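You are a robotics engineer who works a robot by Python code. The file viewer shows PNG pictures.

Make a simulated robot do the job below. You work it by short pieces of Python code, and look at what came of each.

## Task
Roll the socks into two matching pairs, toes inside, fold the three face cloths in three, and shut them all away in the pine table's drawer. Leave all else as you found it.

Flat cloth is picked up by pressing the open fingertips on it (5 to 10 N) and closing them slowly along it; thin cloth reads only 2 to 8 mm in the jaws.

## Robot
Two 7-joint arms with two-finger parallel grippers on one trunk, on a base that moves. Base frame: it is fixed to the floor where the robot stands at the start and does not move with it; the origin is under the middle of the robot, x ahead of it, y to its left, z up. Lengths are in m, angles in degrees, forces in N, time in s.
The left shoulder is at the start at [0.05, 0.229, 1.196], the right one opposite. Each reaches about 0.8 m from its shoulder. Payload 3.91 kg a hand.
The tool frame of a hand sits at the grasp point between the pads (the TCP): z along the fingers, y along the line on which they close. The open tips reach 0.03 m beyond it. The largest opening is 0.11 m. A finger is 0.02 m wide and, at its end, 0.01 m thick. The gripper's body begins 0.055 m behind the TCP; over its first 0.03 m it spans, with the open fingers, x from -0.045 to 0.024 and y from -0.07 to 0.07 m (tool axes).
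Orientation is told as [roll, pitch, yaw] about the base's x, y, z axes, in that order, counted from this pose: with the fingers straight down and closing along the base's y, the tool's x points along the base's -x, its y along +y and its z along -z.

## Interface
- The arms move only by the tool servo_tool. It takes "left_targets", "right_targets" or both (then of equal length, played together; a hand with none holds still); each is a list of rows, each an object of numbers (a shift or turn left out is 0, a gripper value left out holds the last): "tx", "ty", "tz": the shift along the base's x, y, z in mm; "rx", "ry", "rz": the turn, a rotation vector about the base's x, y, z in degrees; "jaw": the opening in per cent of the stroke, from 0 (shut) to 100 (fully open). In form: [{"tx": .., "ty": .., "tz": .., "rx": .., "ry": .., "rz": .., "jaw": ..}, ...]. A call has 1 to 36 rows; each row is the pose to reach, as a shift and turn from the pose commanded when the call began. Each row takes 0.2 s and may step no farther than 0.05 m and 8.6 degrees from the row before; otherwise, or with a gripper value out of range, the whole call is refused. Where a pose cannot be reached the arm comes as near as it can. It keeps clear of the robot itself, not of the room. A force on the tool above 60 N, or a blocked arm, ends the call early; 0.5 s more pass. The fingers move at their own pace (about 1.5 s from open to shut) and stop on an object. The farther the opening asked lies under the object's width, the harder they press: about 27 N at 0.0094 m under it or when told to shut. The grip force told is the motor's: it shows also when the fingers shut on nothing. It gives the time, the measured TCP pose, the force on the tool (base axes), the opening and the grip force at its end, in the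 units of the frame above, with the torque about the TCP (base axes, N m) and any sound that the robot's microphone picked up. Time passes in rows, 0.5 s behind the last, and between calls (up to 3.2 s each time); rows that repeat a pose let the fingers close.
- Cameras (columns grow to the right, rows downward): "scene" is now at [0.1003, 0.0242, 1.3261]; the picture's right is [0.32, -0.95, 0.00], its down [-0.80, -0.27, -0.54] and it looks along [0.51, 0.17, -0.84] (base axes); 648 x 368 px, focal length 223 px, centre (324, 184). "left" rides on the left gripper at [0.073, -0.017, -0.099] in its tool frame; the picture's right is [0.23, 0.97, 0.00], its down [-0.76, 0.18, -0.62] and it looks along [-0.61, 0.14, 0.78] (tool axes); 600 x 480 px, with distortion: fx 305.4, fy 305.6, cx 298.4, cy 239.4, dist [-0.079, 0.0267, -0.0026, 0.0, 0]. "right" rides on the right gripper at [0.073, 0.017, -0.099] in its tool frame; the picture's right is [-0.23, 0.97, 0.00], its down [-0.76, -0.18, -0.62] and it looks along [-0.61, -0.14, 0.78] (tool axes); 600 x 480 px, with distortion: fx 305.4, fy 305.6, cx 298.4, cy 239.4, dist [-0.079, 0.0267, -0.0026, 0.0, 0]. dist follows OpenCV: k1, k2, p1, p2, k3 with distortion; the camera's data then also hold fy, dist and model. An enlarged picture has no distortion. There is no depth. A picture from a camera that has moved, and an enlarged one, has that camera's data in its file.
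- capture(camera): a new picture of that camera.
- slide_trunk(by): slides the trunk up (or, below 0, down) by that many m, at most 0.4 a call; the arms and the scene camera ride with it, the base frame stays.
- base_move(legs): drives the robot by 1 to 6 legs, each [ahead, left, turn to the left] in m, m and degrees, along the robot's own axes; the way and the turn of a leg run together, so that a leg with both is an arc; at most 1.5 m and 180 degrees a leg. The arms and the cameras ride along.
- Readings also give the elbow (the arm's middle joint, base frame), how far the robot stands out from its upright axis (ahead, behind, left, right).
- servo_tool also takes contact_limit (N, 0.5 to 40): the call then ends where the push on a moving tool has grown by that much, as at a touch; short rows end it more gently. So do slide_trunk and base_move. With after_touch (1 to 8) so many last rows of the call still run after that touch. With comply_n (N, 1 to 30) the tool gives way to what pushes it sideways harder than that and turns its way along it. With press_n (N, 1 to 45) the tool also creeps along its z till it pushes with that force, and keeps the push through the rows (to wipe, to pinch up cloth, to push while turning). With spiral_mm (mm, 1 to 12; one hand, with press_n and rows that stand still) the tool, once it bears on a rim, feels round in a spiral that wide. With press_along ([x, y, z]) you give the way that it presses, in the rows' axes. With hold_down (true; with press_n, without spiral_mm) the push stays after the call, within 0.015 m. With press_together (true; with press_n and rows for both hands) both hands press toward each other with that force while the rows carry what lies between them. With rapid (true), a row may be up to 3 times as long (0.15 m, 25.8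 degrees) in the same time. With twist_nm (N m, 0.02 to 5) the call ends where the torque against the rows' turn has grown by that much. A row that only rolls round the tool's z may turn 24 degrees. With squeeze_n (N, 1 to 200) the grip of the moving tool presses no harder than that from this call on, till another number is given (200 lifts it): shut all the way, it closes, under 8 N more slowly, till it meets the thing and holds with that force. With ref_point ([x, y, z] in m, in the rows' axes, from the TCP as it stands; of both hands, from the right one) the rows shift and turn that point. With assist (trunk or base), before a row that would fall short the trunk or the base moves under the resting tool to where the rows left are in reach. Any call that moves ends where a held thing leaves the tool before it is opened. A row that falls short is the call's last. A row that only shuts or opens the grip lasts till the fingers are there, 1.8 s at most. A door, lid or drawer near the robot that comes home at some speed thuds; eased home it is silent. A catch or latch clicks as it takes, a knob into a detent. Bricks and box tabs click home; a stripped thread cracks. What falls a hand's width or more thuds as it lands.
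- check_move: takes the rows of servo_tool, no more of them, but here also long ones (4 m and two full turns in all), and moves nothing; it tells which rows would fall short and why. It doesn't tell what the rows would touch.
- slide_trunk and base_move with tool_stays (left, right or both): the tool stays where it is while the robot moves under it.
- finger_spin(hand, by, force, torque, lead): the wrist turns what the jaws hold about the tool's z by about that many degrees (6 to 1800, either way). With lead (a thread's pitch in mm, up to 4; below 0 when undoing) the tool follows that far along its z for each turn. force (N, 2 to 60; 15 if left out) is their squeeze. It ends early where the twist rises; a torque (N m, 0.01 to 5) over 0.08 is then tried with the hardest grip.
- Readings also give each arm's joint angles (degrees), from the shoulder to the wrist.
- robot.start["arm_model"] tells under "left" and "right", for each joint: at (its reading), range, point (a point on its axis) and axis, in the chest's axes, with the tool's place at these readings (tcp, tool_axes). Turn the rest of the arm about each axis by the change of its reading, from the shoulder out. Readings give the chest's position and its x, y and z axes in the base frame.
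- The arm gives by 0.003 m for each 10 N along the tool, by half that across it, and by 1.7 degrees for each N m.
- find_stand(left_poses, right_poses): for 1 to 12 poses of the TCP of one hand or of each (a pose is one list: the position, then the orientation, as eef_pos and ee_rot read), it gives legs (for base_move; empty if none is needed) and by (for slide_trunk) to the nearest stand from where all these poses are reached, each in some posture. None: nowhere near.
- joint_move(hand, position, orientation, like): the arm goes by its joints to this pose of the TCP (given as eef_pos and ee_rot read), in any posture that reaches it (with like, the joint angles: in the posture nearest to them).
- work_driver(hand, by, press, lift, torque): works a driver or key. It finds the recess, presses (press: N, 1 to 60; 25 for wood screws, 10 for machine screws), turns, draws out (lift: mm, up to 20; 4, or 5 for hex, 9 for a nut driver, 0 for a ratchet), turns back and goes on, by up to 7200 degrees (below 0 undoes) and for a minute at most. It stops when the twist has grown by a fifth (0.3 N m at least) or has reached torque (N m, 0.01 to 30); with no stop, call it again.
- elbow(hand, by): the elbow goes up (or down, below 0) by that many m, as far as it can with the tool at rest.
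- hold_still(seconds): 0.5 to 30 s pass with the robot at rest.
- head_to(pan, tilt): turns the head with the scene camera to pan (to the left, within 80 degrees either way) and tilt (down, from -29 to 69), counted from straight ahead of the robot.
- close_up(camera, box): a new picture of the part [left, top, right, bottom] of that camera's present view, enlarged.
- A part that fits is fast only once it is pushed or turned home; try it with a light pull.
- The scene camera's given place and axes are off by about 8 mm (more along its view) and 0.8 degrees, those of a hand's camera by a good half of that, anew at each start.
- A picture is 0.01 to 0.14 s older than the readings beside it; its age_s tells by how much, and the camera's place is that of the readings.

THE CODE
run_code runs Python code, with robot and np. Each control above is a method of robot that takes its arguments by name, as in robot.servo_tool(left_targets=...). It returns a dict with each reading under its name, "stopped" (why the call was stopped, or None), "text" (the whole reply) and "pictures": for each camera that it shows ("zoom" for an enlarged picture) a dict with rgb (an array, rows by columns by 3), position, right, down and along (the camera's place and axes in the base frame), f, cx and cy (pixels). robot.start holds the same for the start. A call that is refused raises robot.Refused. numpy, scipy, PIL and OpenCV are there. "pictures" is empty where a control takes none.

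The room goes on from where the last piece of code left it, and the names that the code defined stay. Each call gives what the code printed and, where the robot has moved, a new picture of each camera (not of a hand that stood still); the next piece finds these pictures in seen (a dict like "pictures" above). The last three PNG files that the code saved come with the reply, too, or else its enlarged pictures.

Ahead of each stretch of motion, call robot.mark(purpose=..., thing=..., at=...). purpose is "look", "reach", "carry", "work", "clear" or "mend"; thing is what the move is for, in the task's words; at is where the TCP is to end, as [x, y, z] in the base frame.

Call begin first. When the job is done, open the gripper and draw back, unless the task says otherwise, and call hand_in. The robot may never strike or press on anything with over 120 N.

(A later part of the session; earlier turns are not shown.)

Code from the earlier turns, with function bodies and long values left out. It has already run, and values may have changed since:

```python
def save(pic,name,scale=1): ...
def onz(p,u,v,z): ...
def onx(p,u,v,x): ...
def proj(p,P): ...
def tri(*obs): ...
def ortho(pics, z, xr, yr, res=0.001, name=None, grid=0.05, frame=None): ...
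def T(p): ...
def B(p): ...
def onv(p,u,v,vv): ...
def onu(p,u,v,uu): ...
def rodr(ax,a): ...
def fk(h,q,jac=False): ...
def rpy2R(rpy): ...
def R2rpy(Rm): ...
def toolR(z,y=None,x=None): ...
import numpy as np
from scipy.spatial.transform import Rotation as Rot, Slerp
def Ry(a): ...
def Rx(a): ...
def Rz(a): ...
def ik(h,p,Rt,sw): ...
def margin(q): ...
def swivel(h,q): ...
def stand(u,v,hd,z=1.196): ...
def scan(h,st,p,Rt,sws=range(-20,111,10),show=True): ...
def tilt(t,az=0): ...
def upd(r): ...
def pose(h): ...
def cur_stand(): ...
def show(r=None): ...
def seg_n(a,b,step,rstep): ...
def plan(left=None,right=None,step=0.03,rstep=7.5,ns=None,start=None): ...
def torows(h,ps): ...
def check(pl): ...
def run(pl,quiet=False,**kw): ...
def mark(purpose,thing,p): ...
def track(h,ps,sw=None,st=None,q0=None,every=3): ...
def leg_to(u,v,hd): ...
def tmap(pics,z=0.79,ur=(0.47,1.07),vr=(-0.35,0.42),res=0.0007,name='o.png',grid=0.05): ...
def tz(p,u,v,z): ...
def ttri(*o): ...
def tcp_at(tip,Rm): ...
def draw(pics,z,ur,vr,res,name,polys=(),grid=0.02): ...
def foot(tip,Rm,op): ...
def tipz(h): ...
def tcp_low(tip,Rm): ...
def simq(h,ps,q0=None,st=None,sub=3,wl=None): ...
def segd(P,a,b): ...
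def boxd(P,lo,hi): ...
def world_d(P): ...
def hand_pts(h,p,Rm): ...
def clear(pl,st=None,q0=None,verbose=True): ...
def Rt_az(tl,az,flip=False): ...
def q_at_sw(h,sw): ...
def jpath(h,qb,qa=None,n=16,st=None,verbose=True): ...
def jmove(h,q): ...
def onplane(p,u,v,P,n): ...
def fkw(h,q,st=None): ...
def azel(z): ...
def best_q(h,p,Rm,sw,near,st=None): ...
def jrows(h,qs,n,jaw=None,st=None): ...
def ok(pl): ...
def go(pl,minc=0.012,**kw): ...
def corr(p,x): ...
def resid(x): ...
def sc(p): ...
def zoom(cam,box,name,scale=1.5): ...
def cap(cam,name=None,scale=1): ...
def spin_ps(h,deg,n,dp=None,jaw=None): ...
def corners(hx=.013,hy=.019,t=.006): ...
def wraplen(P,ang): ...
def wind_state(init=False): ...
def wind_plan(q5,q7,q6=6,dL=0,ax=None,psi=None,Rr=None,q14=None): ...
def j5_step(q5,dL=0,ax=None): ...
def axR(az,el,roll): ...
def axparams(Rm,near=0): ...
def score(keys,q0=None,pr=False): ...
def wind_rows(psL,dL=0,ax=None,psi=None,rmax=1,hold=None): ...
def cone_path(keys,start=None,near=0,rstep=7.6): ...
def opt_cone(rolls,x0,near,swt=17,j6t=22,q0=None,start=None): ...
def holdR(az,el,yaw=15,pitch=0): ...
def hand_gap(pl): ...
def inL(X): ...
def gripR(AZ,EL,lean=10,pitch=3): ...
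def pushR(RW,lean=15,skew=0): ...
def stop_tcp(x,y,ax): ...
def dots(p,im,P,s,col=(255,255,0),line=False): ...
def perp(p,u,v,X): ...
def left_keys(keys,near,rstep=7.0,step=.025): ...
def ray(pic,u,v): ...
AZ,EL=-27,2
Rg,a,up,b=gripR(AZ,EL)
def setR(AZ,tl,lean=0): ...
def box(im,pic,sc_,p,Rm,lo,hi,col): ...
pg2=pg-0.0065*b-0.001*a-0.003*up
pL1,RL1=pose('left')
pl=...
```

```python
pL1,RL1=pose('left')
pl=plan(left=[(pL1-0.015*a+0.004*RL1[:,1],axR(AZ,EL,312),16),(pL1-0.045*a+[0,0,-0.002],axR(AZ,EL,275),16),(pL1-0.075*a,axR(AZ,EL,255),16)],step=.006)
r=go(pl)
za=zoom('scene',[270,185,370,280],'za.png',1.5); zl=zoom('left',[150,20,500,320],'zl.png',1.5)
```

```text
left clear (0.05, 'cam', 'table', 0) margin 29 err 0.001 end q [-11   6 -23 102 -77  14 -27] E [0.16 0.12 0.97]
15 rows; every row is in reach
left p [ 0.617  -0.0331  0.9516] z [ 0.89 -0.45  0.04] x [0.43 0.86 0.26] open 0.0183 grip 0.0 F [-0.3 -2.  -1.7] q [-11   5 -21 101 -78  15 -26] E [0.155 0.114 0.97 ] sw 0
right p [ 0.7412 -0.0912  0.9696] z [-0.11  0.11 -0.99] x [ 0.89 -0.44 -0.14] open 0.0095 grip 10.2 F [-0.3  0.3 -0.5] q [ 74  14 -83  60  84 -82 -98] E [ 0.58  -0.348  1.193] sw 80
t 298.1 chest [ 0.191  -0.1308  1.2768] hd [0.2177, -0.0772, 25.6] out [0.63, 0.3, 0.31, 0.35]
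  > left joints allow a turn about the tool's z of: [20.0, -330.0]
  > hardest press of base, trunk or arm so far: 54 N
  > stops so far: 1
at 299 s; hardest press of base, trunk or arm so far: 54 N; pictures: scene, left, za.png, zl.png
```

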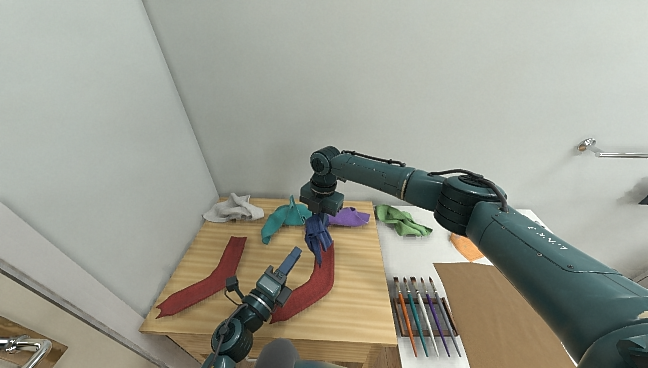

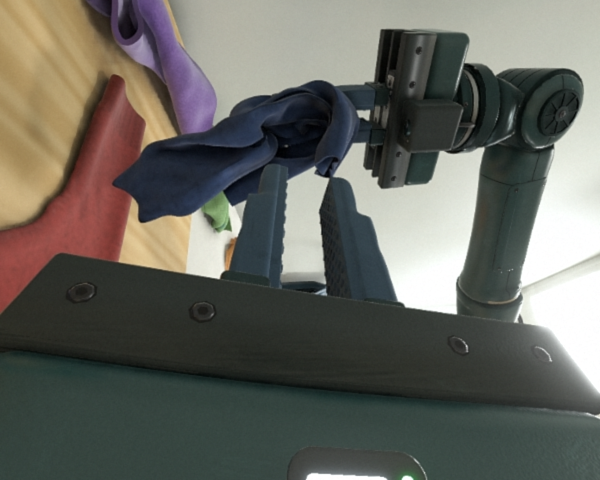

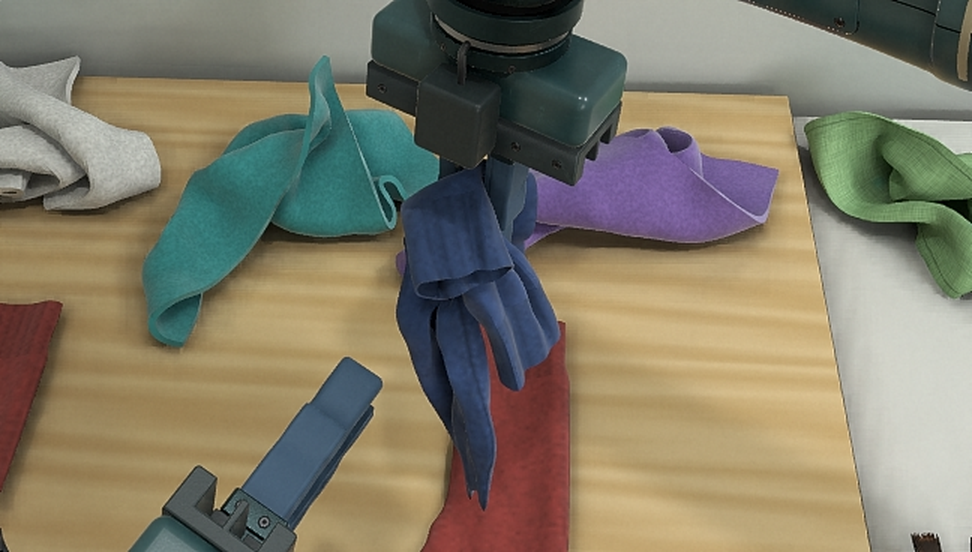

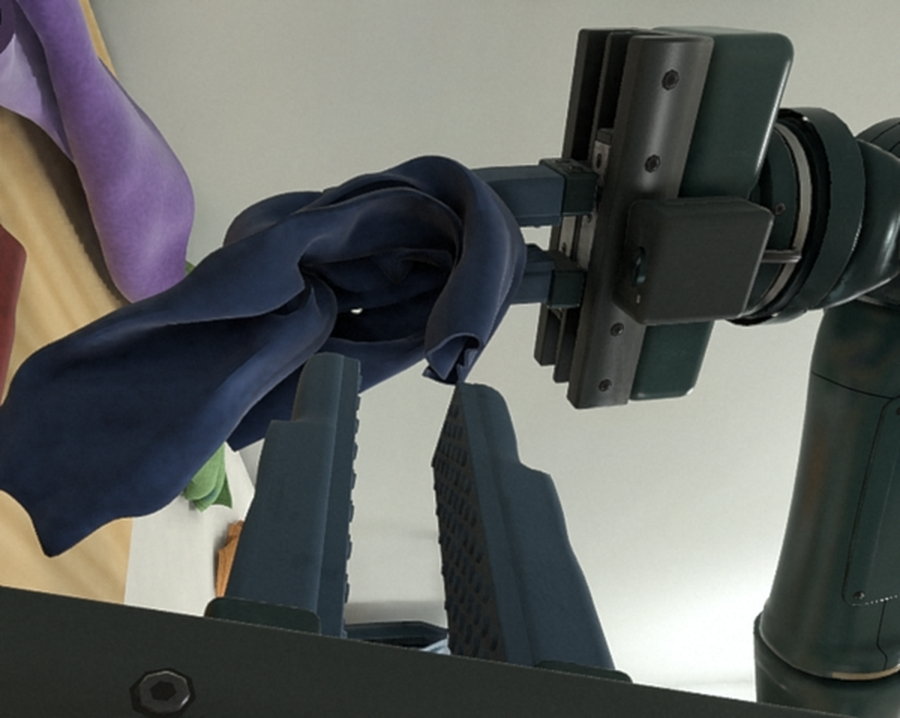

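```python
pR,RmR=pose('right')
R1=setR(-55,20); R2=setR(-75,32)
pl=plan(right=[((0.765,-0.19,0.985),R1,0),((0.765,-0.255,0.945),R2,0),((0.71,-0.258,0.885),R2,0),((0.655,-0.258,0.853),R2,0)],step=.02)
w,res=clear(pl); print(swivel('right',res['right'][-1][0]))
mark('carry','blue socks',(0.655,-0.258,0.853))
r=go(pl)
za=zoom('scene',[300,215,420,330],'za.png',1.5)
```

```text
right clear (0.062, 'body', 'table', 18) margin 35 err 0.001 end q [ 45  51 -87 109  18 -57 -16] E [ 0.47 -0.55  1.13]
86.02014145260955
  right clear (0.062, 'body', 'table', 18) margin 35 err 0.001 end q [ 45  51 -87 109  18 -57 -16] E [ 0.47 -0.55  1.13]
19 rows; every row is in reach
left p [ 0.6172 -0.0326  0.9518] z [ 0.89 -0.45  0.04] x [0.43 0.87 0.26] open 0.0183 grip 0.0 F [-0.3 -1.9 -1.4] q [-11   5 -22 102 -78  15 -26] E [0.155 0.115 0.97 ] sw 1
right p [ 0.655  -0.2576  0.8538] z [ 0.51  0.13 -0.85] x [ 0.26 -0.97  0.01] open 0.0092 grip 10.3 F [-0.6  0.9 -0.4] q [ 45  51 -87 109  18 -57 -16] E [ 0.468 -0.546  1.129] sw 86
t 303.1 chest [ 0.1912 -0.1305  1.2766] hd [0.2177, -0.0772, 25.6] out [0.47, 0.3, 0.31, 0.52]
  > right joints allow a turn about the tool's z of: [260.0, -200.0]
  > hardest press of base, trunk or arm so far: 54 N
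  > stops so far: 1
at 303 s; hardest press of base, trunk or arm so far: 54 N; pictures: scene, right, za.png
```

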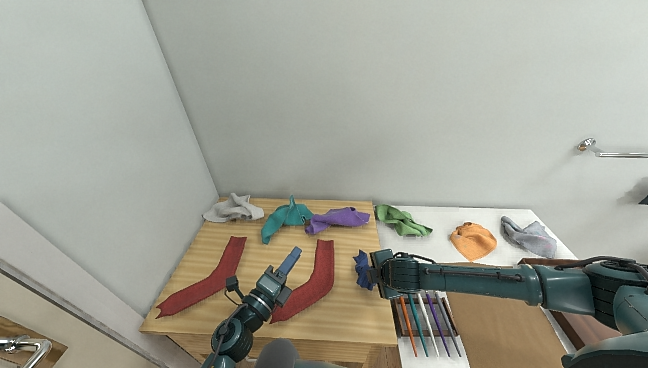

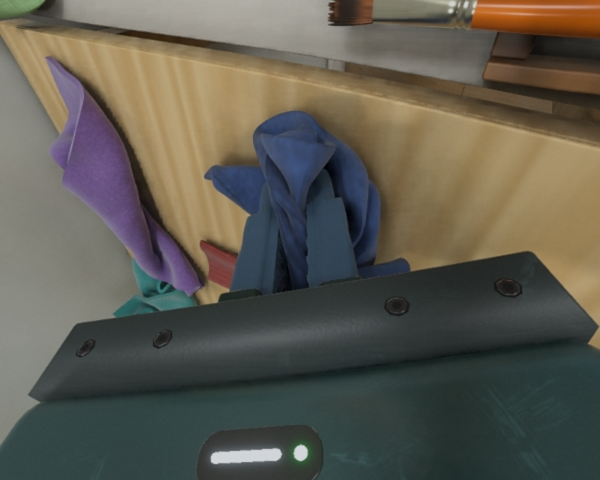

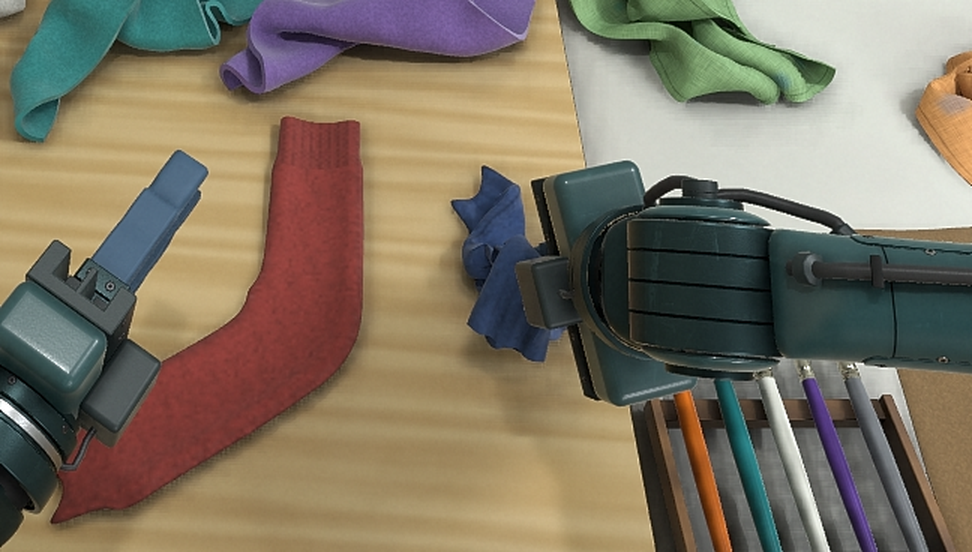

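```python
pR,RmR=pose('right')
pl=plan(right=[(pR+[0,0,0.001],R2,42),(pR-0.06*R2[:,2]+[0,0,0.01],R2,50),((0.64,-0.33,0.97),setR(-70,35),60)],ns=[5,4,5])
mark('clear','blue socks',(0.64,-0.33,0.97))
r=go(pl); robot.hold_still(seconds=1.0)
za=zoom('scene',[320,235,400,310],'za.png',1.5)
```

```text
right clear (0.062, 'body', 'table', 0) margin 15 err 0.000 end q [ 53  75 -84 129  32 -53 -28] E [ 0.41 -0.62  1.22]
14 rows; every row is in reach
left p [ 0.6172 -0.0326  0.9518] z [ 0.89 -0.45  0.04] x [0.43 0.87 0.26] open 0.0183 grip 0.1 F [-0.4 -1.9 -1.5] q [-11   5 -22 102 -78  15 -26] E [0.155 0.115 0.97 ] sw 1
right p [ 0.6396 -0.3295  0.9696] z [ 0.54  0.2  -0.82] x [ 0.34 -0.94  0.  ] open 0.0655 grip 0.1 F [-1.   1.  -1.1] q [ 52  75 -82 129  31 -53 -28] E [ 0.41  -0.623  1.217] sw 95
t 306.7 chest [ 0.1912 -0.1305  1.2765] hd [0.2177, -0.0772, 25.6] out [0.47, 0.3, 0.31, 0.59]
  > right joints allow a turn about the tool's z of: [210.0, -150.0]
  > hardest press of base, trunk or arm so far: 54 N
  > stops so far: 1
at 308 s; hardest press of base, trunk or arm so far: 54 N; pictures: scene, right, za.png
```

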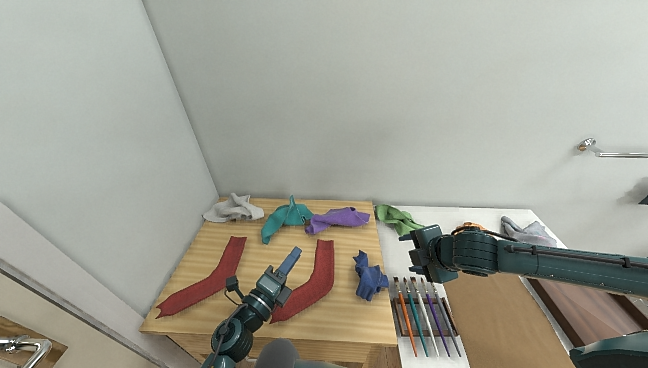

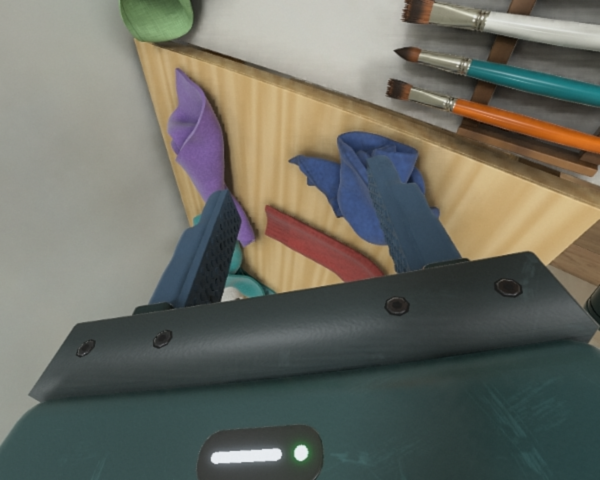

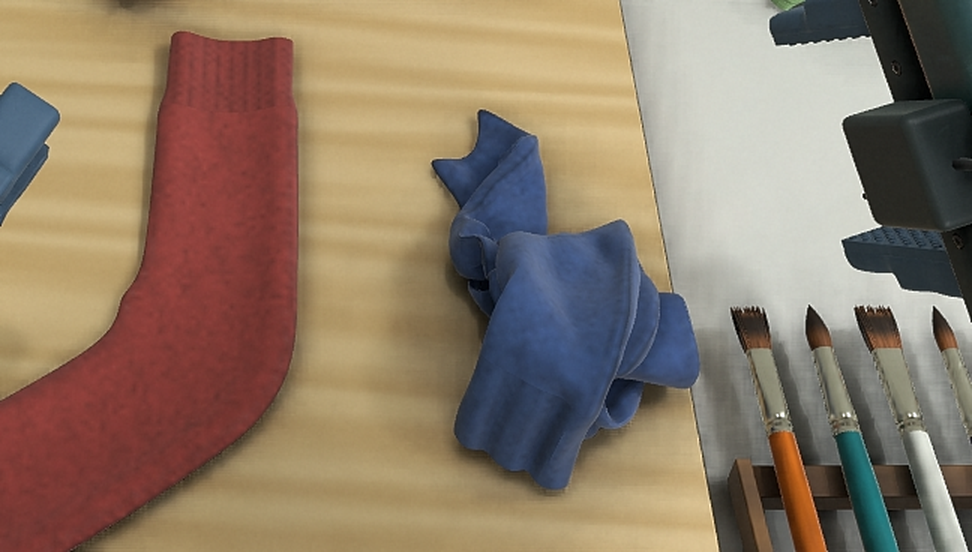

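```python
s0=sc(seen['scene']); tmap([zoom('scene',[140,190,400,340],'tmp.png',1)],0.803,(0.47,0.9),(-0.32,0.40),0.0007,'o.png',0.05)
st=cur_stand()
Rp=Rt_az(30,0,True); tipA=np.array([0.765,0.195,0.803]); pA=tcp_low(tipA,Rp)
scan('left',st,pA+[0,0,0.05],Rp,range(0,71,10))
```

```text
0 [ 28   1   1  72   6 -71 168] m4 E [0.36 0.14 1.01]
   20 [  30   12  -15   72 -162   69    1] m2 E [0.36 0.19 1.02]
   30 [  32   18  -24   72 -157   67    7] m7 E [0.36 0.22 1.03]
   40 [  35   23  -33   72   29  -64 -167] m5 E [0.36 0.24 1.05]
   40 [  35   23  -33   72 -151   64   13] m13 E [0.36 0.24 1.05]
   50 [  39   27  -43   72   34  -61 -162] m10 E [0.36 0.26 1.07]
   50 [  39   27  -43   72 -146   61   18] m18 E [0.36 0.26 1.07]
   60 [  44   31  -54   72   40  -57 -156] m16 E [0.37 0.28 1.09]
   60 [  44   31  -54   72 -140   57   24] m24 E [0.37 0.28 1.09]
   70 [  50   34  -65   72   44  -53 -151] m21 E [0.38 0.3  1.11]
   70 [  50   34  -65   72 -136   53   29] m28 E [0.38 0.3  1.11]
at 308 s; hardest press of base, trunk or arm so far: 54 N; pictures: tmp.png, o.png
```

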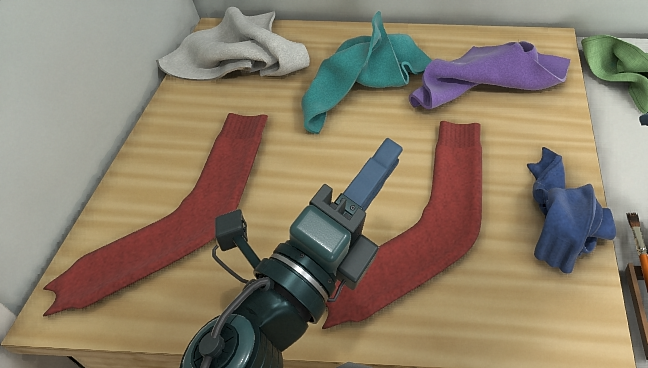

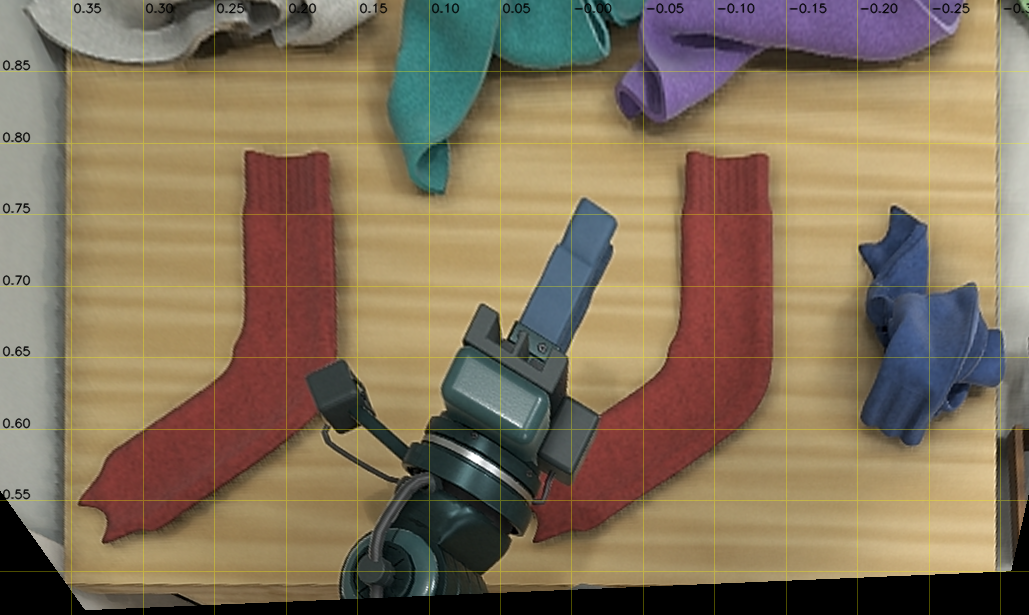

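```python
Rp=Rt_az(25,0,False); tipA=np.array([0.762,0.199,0.803]); pA=tcp_low(tipA,Rp); pAh=pA+[0,0,0.05]
tipB=np.array([0.750,-0.109,0.812]); pB=tcp_low(tipB,Rp)
for sw in (10,25):
    qA=best_q('left',pAh,Rp,sw,[30,12,-15,72,20,-69,0]); print(np.round(qA)); jpath('left',qA,verbose=False)
    for tl,azm in ((45,-10),(55,-20),(35,-15)):
        W=[(pA,Rp),(pA+[-0.01,0,0.03],Rp),((0.70,0.165,0.93),Rt_az(35,-3,False)),((0.645,0.08,0.98),Rt_az(tl,azm,False)),((0.625,-0.11,0.98),Rt_az(tl,azm,False)),((0.685,-0.112,0.91),Rt_az(35,-5,False)),(pB+[0,0,0.012],Rp)]
        pl=plan(left=W,start={'left':(pAh,Rp)}); w,res=clear(pl,q0={'left':qA}); print('    sw',[round(swivel('left',o[0])) for o in res['left'][::4]])
```

```text
[ 32.   6.  -7.  69.  12. -75.  -6.]
left clear (0.025, 'tips', 'table', 12)
  left clear (0.073, 'body', 'table', 1) margin 2 err 0.001 end q [ 31 -21 -28  54 -12 -69  26] E [0.38 0.01 1.04]
    sw [10, 10, 8, 1, -9, -11, -2]
  left clear (0.073, 'body', 'table', 1) margin 2 err 0.001 end q [ 31 -21 -28  54 -12 -69  26] E [0.38 0.01 1.04]
    sw [10, 10, 10, 3, -12, -17, -2]
  left clear (0.073, 'body', 'table', 1) margin 2 err 0.001 end q [ 31 -21 -28  54 -12 -69  26] E [0.38 0.01 1.04]
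    sw [10, 10, 9, 5, -1, -4, -2]
[ 34.  14. -20.  69.  22. -72.   3.]
left clear (0.025, 'tips', 'table', 11)
  left clear (0.045, 'upper', 'lever', 6) margin 5 err 0.001 end q [ 33 -18 -33  54  -8 -69  29] E [0.39 0.03 1.04]
    sw [25, 26, 24, 17, 7, 4, 5]
  left clear (0.044, 'upper', 'lever', 7) margin 2 err 0.001 end q [ 31 -21 -28  54 -12 -69  26] E [0.38 0.01 1.04]
    sw [25, 26, 26, 19, 3, -5, -2]
  left clear (0.045, 'upper', 'lever', 6) margin 7 err 0.001 end q [ 35 -16 -38  54  -3 -69  32] E [0.39 0.04 1.04]
    sw [25, 26, 26, 21, 14, 11, 11]
at 308 s; hardest press of base, trunk or arm so far: 54 N; pictures: none, as the robot has not moved
```

```python
pl0=plan(left=[((0.70,0.10,0.94),Rot.from_rotvec(0.5*Rot.from_matrix(Rp@pose('left')[1].T).as_rotvec()).as_matrix()@pose('left')[1],50),(pAh,Rp,74)]); w,res=clear(pl0); qs=res['left'][-1][0]; print(swivel('left',qs),len(pl0['left']))
for sw in (28,33):
    qA=best_q('left',pAh+[0,0,0.02],Rp,sw,[30,12,-15,72,20,-69,0]); print(np.round(qA)); jpath('left',qA,verbose=(sw==28))
    for tl,azm in ((25,-15),(30,0)):
        W=[(pA,Rp),(pA+[-0.005,-0.005,0.03],Rp),((0.715,0.145,0.925),Rt_az(27,-3,False)),((0.655,0.04,0.975),Rt_az(tl,azm,False)),((0.63,-0.11,0.975),Rt_az(tl,azm,False)),((0.685,-0.112,0.91),Rt_az(25,-5,False)),(pB+[0,0,0.012],Rp)]
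        pl=plan(left=W,start={'left':(pAh,Rp)}); w,res=clear(pl,q0={'left':qA}); print('    sw',[round(swivel('left',o[0])) for o in res['left'][::4]])
```

```text
left clear (0.035, 'upper', 'lever', 8) margin 31 err 0.001 end q [ 33  13 -17  69  20 -73   1] E [0.37 0.2  1.03]
21.92915690688506 18
[ 35.  17. -22.  72.  24. -75.   5.]
   [ 0.62 -0.03  0.95] z [ 0.89 -0.45  0.04] x [0.43 0.87 0.26]
   [0.68 0.04 0.95] z [ 0.99 -0.17 -0.01] x [ 0.17  0.98 -0.11]
   [0.73 0.12 0.93] z [ 0.98  0.08 -0.19] x [-0.15  0.89 -0.43]
   [0.76 0.17 0.91] z [ 0.87  0.2  -0.46] x [-0.47  0.63 -0.62]
   [0.76 0.2  0.89] z [ 0.67  0.17 -0.72] x [-0.74  0.29 -0.61]
   [0.75 0.2  0.9 ] z [ 0.42  0.   -0.91] x [-0.91 -0.   -0.42]
left clear (0.041, 'tips', 'table', 11)
  left clear (0.051, 'upper', 'lever', 5) margin 9 err 0.001 end q [ 36 -14 -43  54   1 -69  35] E [0.4  0.05 1.05]
    sw [28, 28, 26, 23, 19, 16]
  left clear (0.051, 'upper', 'lever', 5) margin 8 err 0.001 end q [ 36 -15 -42  54   0 -69  35] E [0.4  0.05 1.05]
    sw [28, 28, 25, 19, 14, 15]
[ 36.  19. -27.  72.  27. -74.   8.]
left clear (0.039, 'upper', 'lever', 15)
  left clear (0.037, 'upper', 'lever', 6) margin 10 err 0.001 end q [ 38 -13 -47  54   4 -69  37] E [0.41 0.06 1.05]
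    sw [33, 33, 32, 28, 23, 21]
  left clear (0.037, 'upper', 'lever', 6) margin 10 err 0.001 end q [ 38 -13 -46  54   3 -69  37] E [0.41 0.05 1.05]
    sw [33, 33, 30, 24, 19, 20]
at 308 s; hardest press of base, trunk or arm so far: 54 N; pictures: none, as the robot has not moved
```

```python
mark('reach','red socks',pA)
r=go(pl0,minc=0.03)
draw([seen['left']],0.804,(0.66,0.86),(0.08,0.32),0.0003,'o.png',foot(tipA,Rp,0.0814))
```

```text
left clear (0.035, 'upper', 'lever', 8) margin 31 err 0.001 end q [ 33  13 -17  69  20 -73   1] E [0.37 0.2  1.03]
18 rows; every row is in reach
left p [0.7489 0.1991 0.8849] z [ 0.42 -0.   -0.91] x [-0.91  0.   -0.42] open 0.0813 grip 0.1 F [ 0.1 -0.9  0. ] q [ 33  13 -17  69  20 -73   1] E [0.369 0.196 1.033] sw 22
right p [ 0.6397 -0.3297  0.9695] z [ 0.54  0.2  -0.82] x [ 0.34 -0.94  0.  ] open 0.0655 grip 0.1 F [-0.5  0.9 -0.5] q [ 52  75 -82 129  31 -53 -28] E [ 0.41  -0.623  1.218] sw 95
t 311.7 chest [ 0.191  -0.1306  1.2769] hd [0.2177, -0.0772, 25.6] out [0.64, 0.3, 0.35, 0.59]
  > left joints allow a turn about the tool's z of: [200.0, -200.0]
  > hardest press of base, trunk or arm so far: 54 N
  > stops so far: 1
at 312 s; hardest press of base, trunk or arm so far: 54 N; pictures: scene, left, o.png
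```

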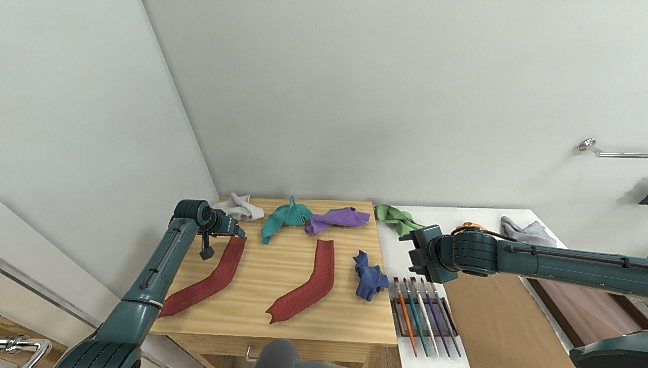

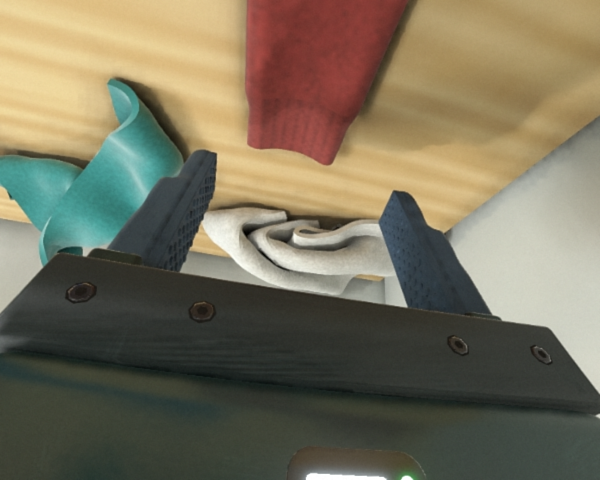

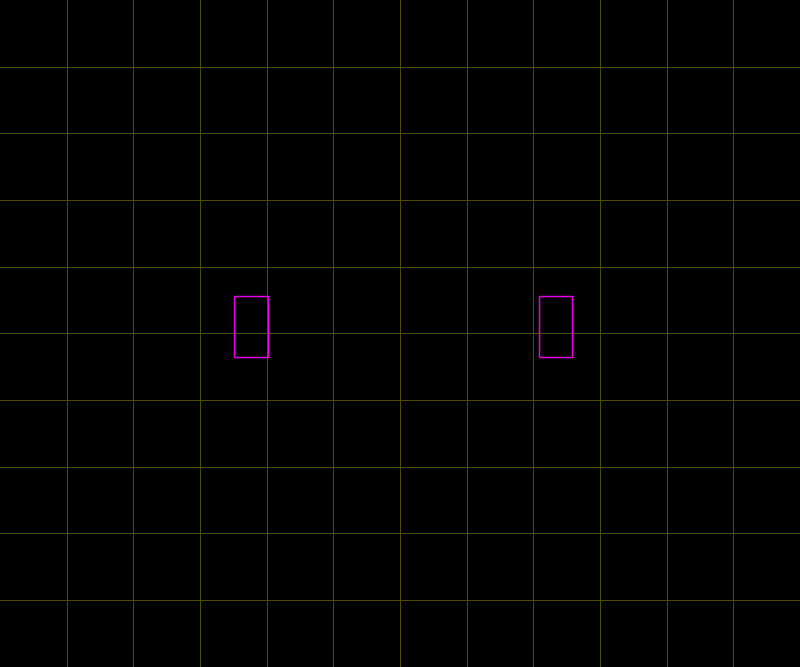

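```python
draw([seen['left']],0.804,(0.66,0.86),(0.08,0.32),0.0003,'o.png',foot(tipA,Rp,0.0814))
```

```text
at 312 s; hardest press of base, trunk or arm so far: 54 N; pictures: o.png
```

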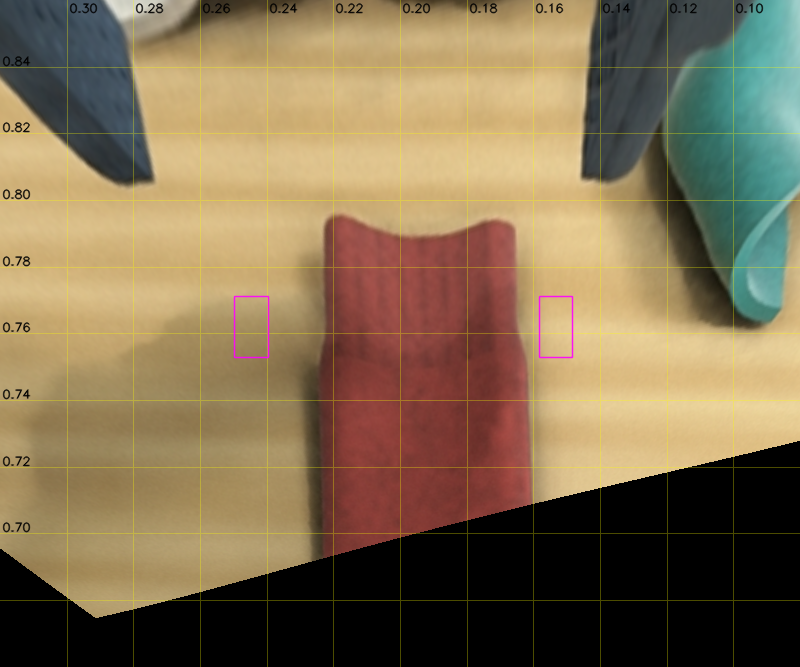

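```python
def pinch(h,tip,Rm,jaw,sq,drop=0.004,lim=4,to=0):
    pp=tcp_low(tip,Rm)
    run(plan(**{h:[(pp+[0,0,0.012],Rm,jaw)]},step=.02),quiet=True)
    r=upd(robot.servo_tool(**{h+'_targets':torows(h,plan(**{h:[(pp+[0,0,-drop],Rm,jaw)]},step=.005)[h])},contact_limit=lim))
    p,_=pose(h); print('touch',bool(r['stopped']),round(tipz(h),4))
    p=np.r_[pp[:2],p[2]+(0.0006 if r['stopped'] else 0)]
    return run(plan(**{h:[(p,Rm,jaw*.5),(p,Rm,to),(p,Rm,to)]},ns=[3,3,2]),squeeze_n=sq)
tipA=np.array([0.766,0.194,0.803])
r=pinch('left',tipA,Rp,72,9)
```

```text
touch False 0.7994
left p [0.7529 0.1942 0.8311] z [ 0.43  0.   -0.9 ] x [-0.9   0.   -0.43] open 0.0051 grip 23.0 F [ 0.  -0.7  0.1] q [ 33  10 -18  58  18 -63  -1] E [0.373 0.184 1.032] sw 21
right p [ 0.6397 -0.3297  0.9695] z [ 0.54  0.2  -0.82] x [ 0.34 -0.94  0.  ] open 0.0655 grip 0.0 F [-0.7  1.1 -0.8] q [ 52  75 -82 129  31 -53 -28] E [ 0.41  -0.623  1.218] sw 95
t 319.8 chest [ 0.1911 -0.1306  1.2769] hd [0.2177, -0.0772, 25.6] out [0.64, 0.3, 0.34, 0.59]
  > left_mean force: [0.26, -0.85, 0.06]
  > right_mean force: [-0.81, 0.94, -0.66]
  > left joints allow a turn about the tool's z of: [200.0, -210.0]
  > hardest press of base, trunk or arm so far: 54 N
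  > stops so far: 1
at 320 s; hardest press of base, trunk or arm so far: 54 N; pictures: scene, left
```

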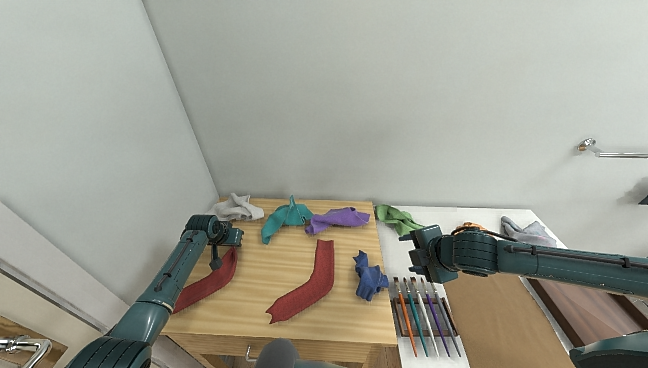

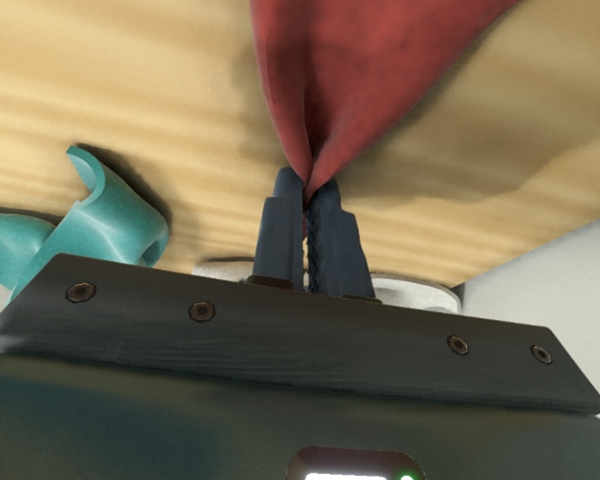

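```python
pA,_=pose('left'); tipB=np.array([0.752,-0.108,0.812]); pB=tcp_low(tipB,Rp)
W=[(pA+[-0.005,-0.005,0.03],Rp),((0.715,0.145,0.925),Rt_az(27,-3,False)),((0.655,0.04,0.975),Rt_az(27,-8,False)),((0.625,-0.115,0.972),Rt_az(27,-8,False)),((0.68,-0.113,0.91),Rt_az(25,-3,False)),(pB+[-0.012,0,0.018],Rp)]
pl=plan(left=W,step=.022)
mark('carry','red socks',pB)
r=go(pl,minc=0.03)
za=zoom('scene',[220,215,400,335],'za.png',2)
```

```text
left clear (0.071, 'upper', 'lever', 3) margin 8 err 0.000 end q [ 32 -15 -38  59  -4 -72  32] E [0.39 0.04 1.04]
28 rows; every row is in reach
left p [ 0.7273 -0.1077  0.8605] z [ 0.42  0.   -0.91] x [-0.91 -0.   -0.42] open 0.0058 grip 9.9 F [ 0.2 -1.   0.2] q [ 33 -14 -41  59  -2 -72  34] E [0.389 0.047 1.037] sw 13
right p [ 0.6398 -0.3296  0.9695] z [ 0.54  0.2  -0.82] x [ 0.34 -0.94  0.  ] open 0.0655 grip 0.2 F [-0.9  1.  -0.7] q [ 52  75 -82 129  31 -53 -28] E [ 0.41  -0.623  1.217] sw 95
t 325.9 chest [ 0.1909 -0.1303  1.2765] hd [0.2177, -0.0772, 25.6] out [0.56, 0.3, 0.3, 0.59]
  > left joints allow a turn about the tool's z of: [240.0, -40.0]
  > hardest press of base, trunk or arm so far: 54 N
  > stops so far: 1
at 326 s; hardest press of base, trunk or arm so far: 54 N; pictures: scene, left, za.png
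```

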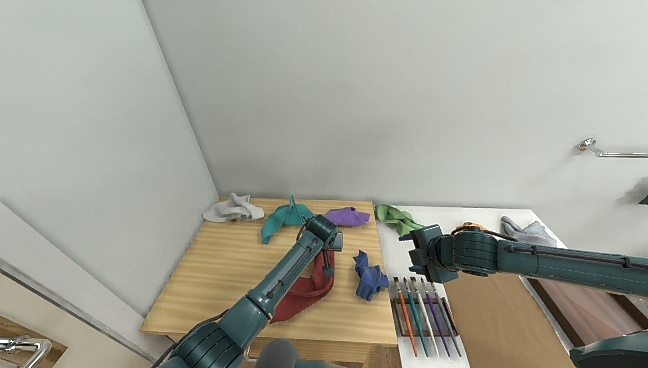

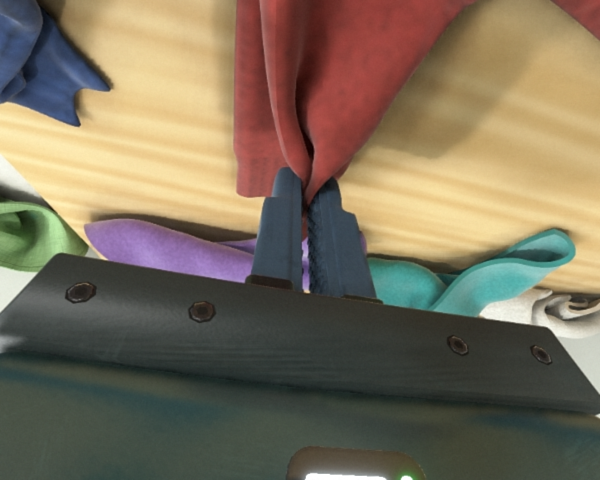

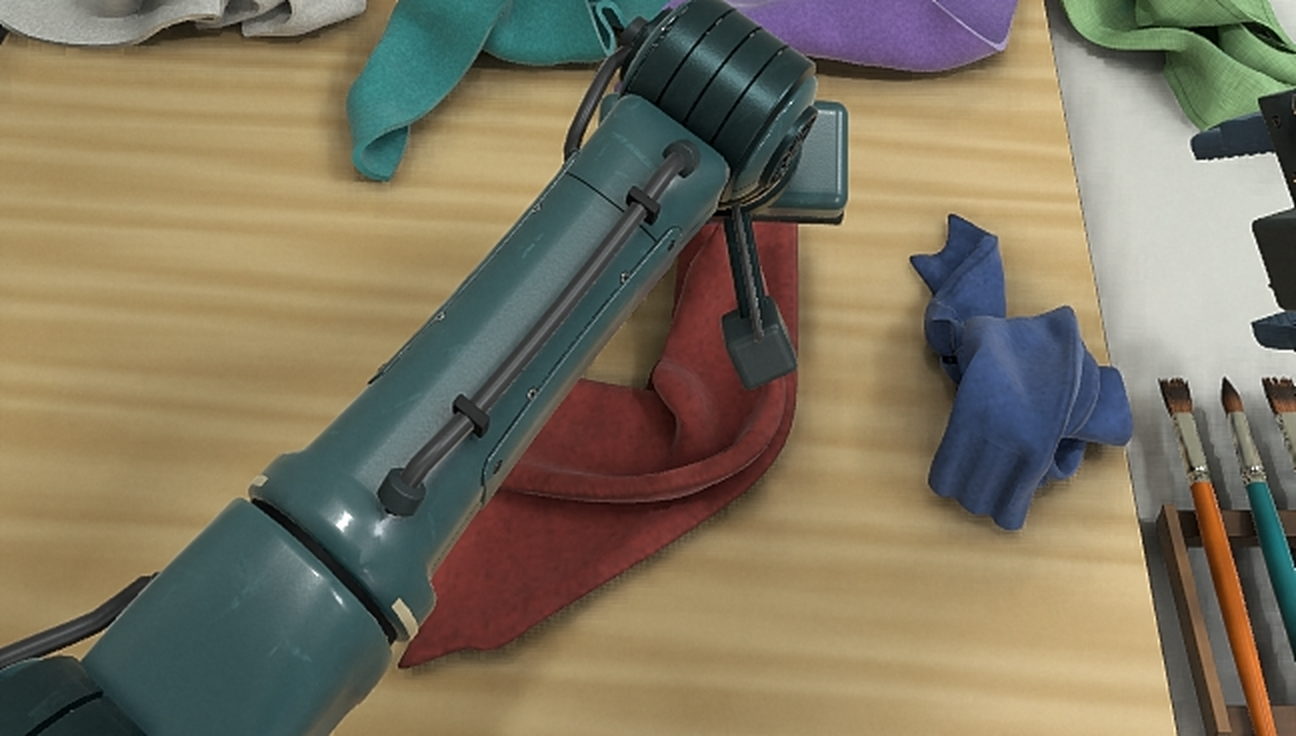

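```python
pl_=seen['left']
print([np.round(tz(pl_,*uv,0.801),3) for uv in ((238,194),(235,100),(237,2),(470,5),(400,100))])
draw([pl_],0.802,(0.62,0.84),(-0.22,0.02),0.0003,'o.png',foot(tipB,Rp,0.006))
```

```text
[array([ 0.798, -0.141,  0.801]), array([ 0.72 , -0.145,  0.801]), array([ 0.678, -0.146,  0.801]), array([ 0.659, -0.07 ,  0.801]), array([ 0.699, -0.074,  0.801])]
at 326 s; hardest press of base, trunk or arm so far: 54 N; pictures: o.png
```

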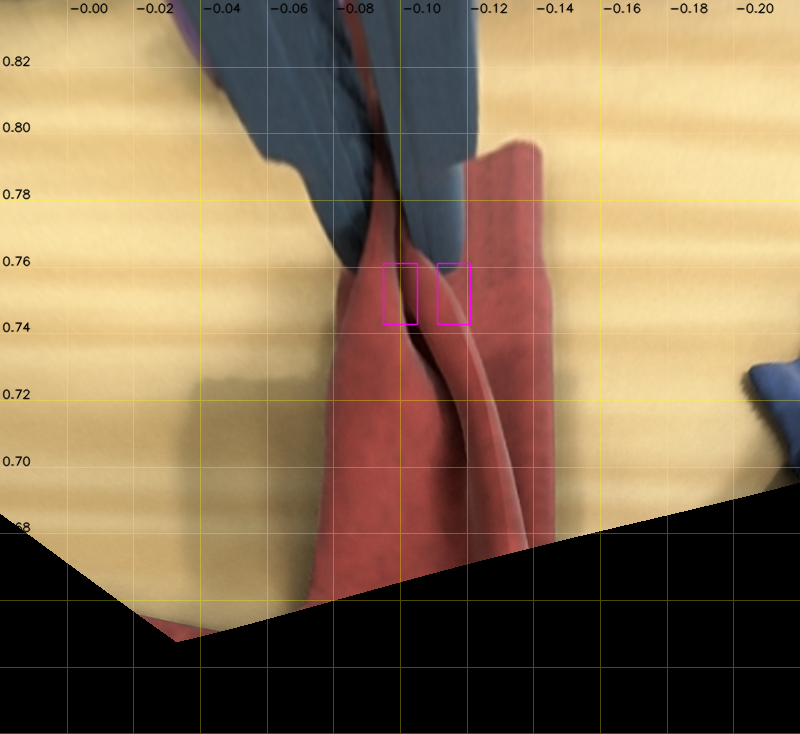

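```python
tipB=np.array([0.760,-0.115,0.807]); pB=tcp_low(tipB,Rp)
r=run(plan(left=[(pB,Rp,0),(pB+[0,0,0.001],Rp,62)],ns=[3,5]),quiet=True)
mark('clear','red socks',(0.70,0.03,0.95))
pl=plan(left=[(pB+[0,0,0.05],Rp,62),((0.70,0.04,0.95),Rt_az(45,-15,False),62)])
r=go(pl)
za=zoom('scene',[240,215,400,335],'za.png',2)
```

```text
left clear (0.064, 'upper', 'lever', 7) margin 6 err 0.001 end q [ 21  16 -33 101  16 -66  12] E [0.31 0.2  1.  ]
8 rows; every row is in reach
left p [0.6996 0.04   0.9499] z [ 0.68 -0.18 -0.71] x [-0.68  0.19 -0.7 ] open 0.0678 grip 0.0 F [-0.2 -1.9 -0.5] q [ 21  16 -33 101  16 -66  13] E [0.309 0.199 1.002] sw 28
right p [ 0.6397 -0.3298  0.9694] z [ 0.54  0.2  -0.82] x [ 0.34 -0.94  0.  ] open 0.0655 grip 0.0 F [-0.1  1.  -1.3] q [ 52  75 -82 129  31 -53 -28] E [ 0.41  -0.623  1.218] sw 95
t 330.8 chest [ 0.1909 -0.1304  1.277 ] hd [0.2177, -0.0772, 25.6] out [0.58, 0.3, 0.37, 0.59]
  > left joints allow a turn about the tool's z of: [290.0, -60.0]
  > hardest press of base, trunk or arm so far: 54 N
  > stops so far: 1
at 331 s; hardest press of base, trunk or arm so far: 54 N; pictures: scene, left, za.png
```

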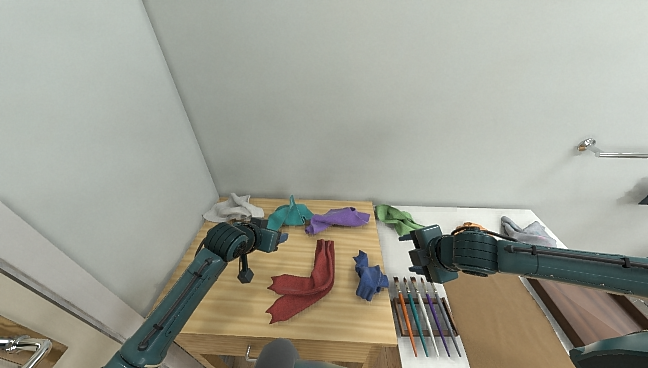

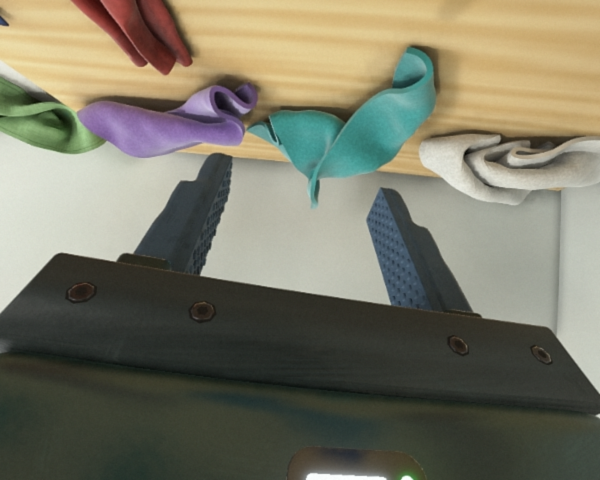

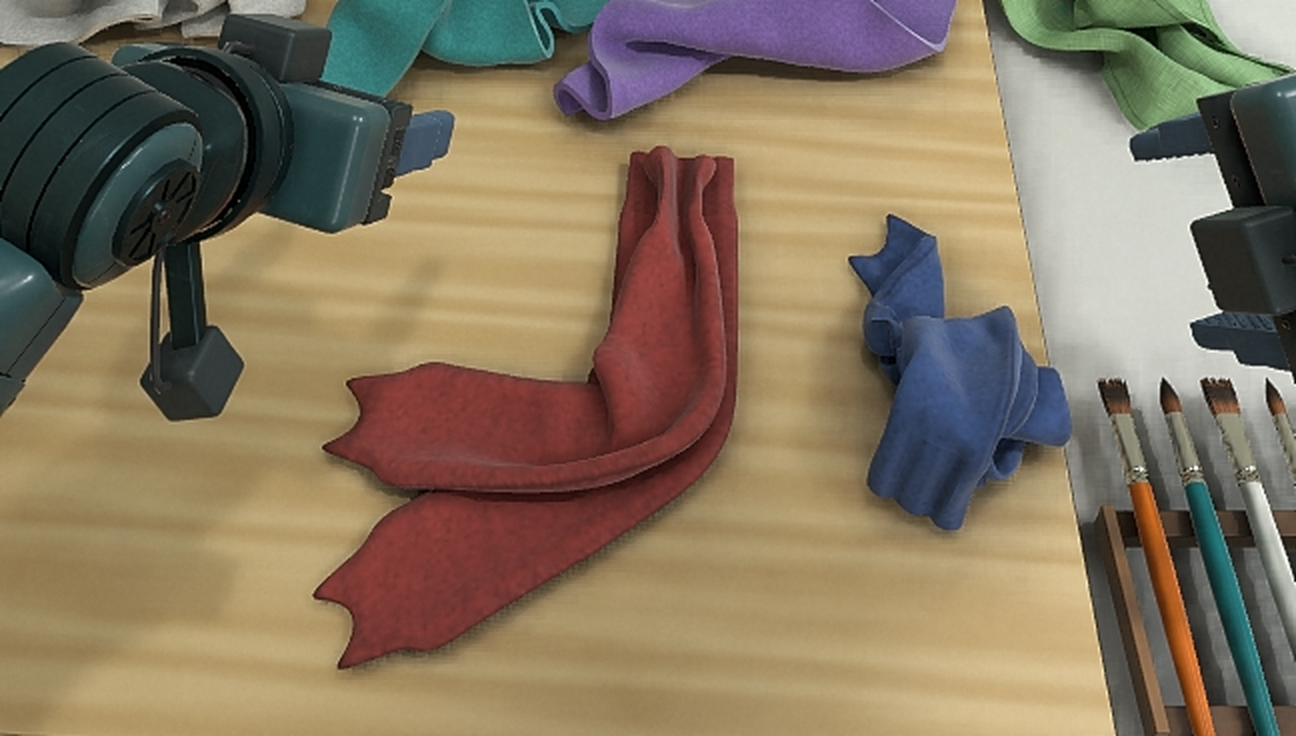

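```python
tmap([za],0.805,(0.50,0.82),(-0.17,0.10),0.0004,'o.png',0.02)
```

```text
at 331 s; hardest press of base, trunk or arm so far: 54 N; pictures: o.png
```

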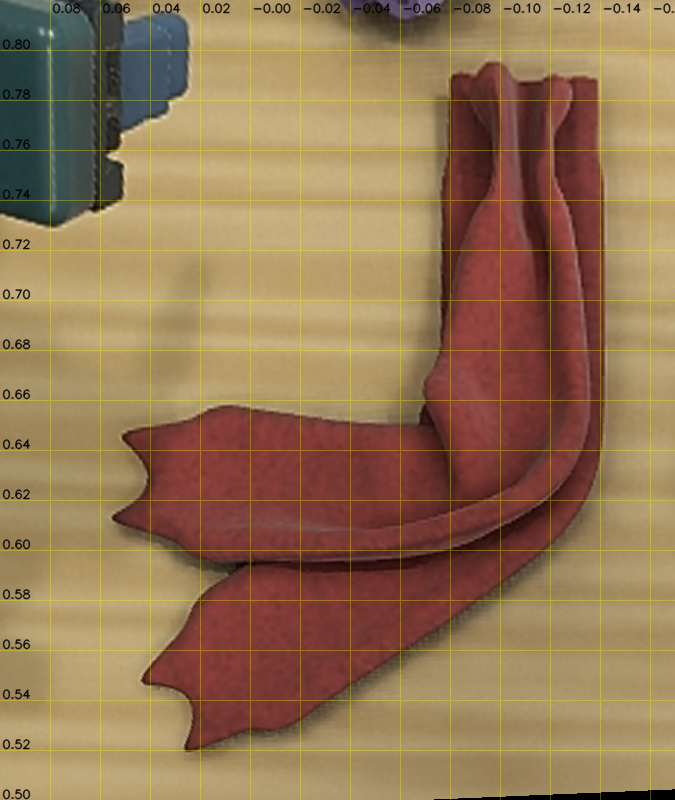

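```python
tT=np.array([0.629,0.026,0.802]); tU=np.array([0.548,0.010,0.808])
for tl in (0,15,30):
    R1=Rt_az(tl,-90,False); R2=Rt_az(tl,-59,False)
    W=[(tcp_low(tT+[0,0,0.035],R1),R1,64),(tcp_low(tT,R1),R1,64),(tcp_low(tT+[-0.04,-0.002,0.022],R1),Rt_az(tl,-75,False),64),(tcp_low(tU,R2),R2,64),(tcp_low(tU+[0.02,0,0.08],R2),R2,64)]
    w,res=clear(plan(left=W)); print([round(swivel('left',o[0])) for o in res['left'][::3]])
```

```text
left clear (0.03, 'upper', 'lever', 4) margin 9 err 0.001 end q [  35   19  -54  102   40 -106  -11] E [0.36 0.22 1.04]
[31, 38, 44, 48, 51, 48, 43, 42]
  left clear (0.006, 'upper', 'lever', 18) margin 24 err 0.001 end q [ 29  27 -49 110  44 -91 -14] E [0.32 0.26 1.04]
[31, 40, 46, 50, 51, 48, 45]
  left clear (-0.017, 'upper', 'lever', 20) margin 30 err 0.001 end q [ 20  35 -43 114  50 -74 -20] E [0.28 0.28 1.04]
[31, 41, 47, 50, 51, 51, 48]
at 331 s; hardest press of base, trunk or arm so far: 54 N; pictures: none, as the robot has not moved
```

```python
QW=[18,8,-6,95,-150,40,-160]
jpath('left',QW)
for tl in (15,28):
    R1=Rt_az(tl,90,False); R2=Rt_az(tl,121,False); Rc_=Rt_az(28,0,True)
    W=[((0.64,-0.10,0.92),R1,64),(tcp_low(tT+[0,0,0.04],R1),R1,64),(tcp_low(tT,R1),R1,64),(tcp_low(tT+[-0.04,-0.002,0.022],R1),Rt_az(tl,105,False),64),(tcp_low(tU,R2),R2,64),(tcp_low(tU+[0.02,0,0.06],R2),R2,64),(tcp_low((0.765,-0.108,0.85),Rc_),Rc_,72)]
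    w,res=clear(plan(right=W)); print([round(swivel('right',o[0])) for o in res['right'][::4]])
```

```text
[0.7  0.04 0.95] z [ 0.68 -0.18 -0.71] x [-0.68  0.19 -0.71]
   [0.76 0.11 1.04] z [ 0.96  0.11 -0.24] x [-0.22  0.85 -0.48]
   [0.77 0.14 1.13] z [0.97 0.12 0.22] x [-0.21  0.84  0.49]
   [0.76 0.11 1.17] z [ 0.91 -0.11  0.39] x [-0.4  -0.14  0.91]
   [0.77 0.1  1.12] z [ 0.94 -0.3   0.17] x [-0.33 -0.93  0.17]
   [0.77 0.15 1.03] z [ 0.95 -0.17 -0.27] x [-0.32 -0.58 -0.75]
left clear (0.062, 'upper', 'lever', 0)
  right clear (0.079, 'body', 'table', 14) margin 17 err 0.001 end q [  71   17 -105   76   45  -62  -91] E [ 0.57 -0.37  1.17]
[91, 78, 70, 66, 66, 68, 74, 85, 95]
  right clear (0.067, 'cam', 'table', 14) margin 17 err 0.001 end q [  72   16 -106   76   46  -62  -91] E [ 0.57 -0.37  1.18]
[92, 81, 72, 67, 67, 69, 74, 84, 94]
at 331 s; hardest press of base, trunk or arm so far: 54 N; pictures: none, as the robot has not moved
```

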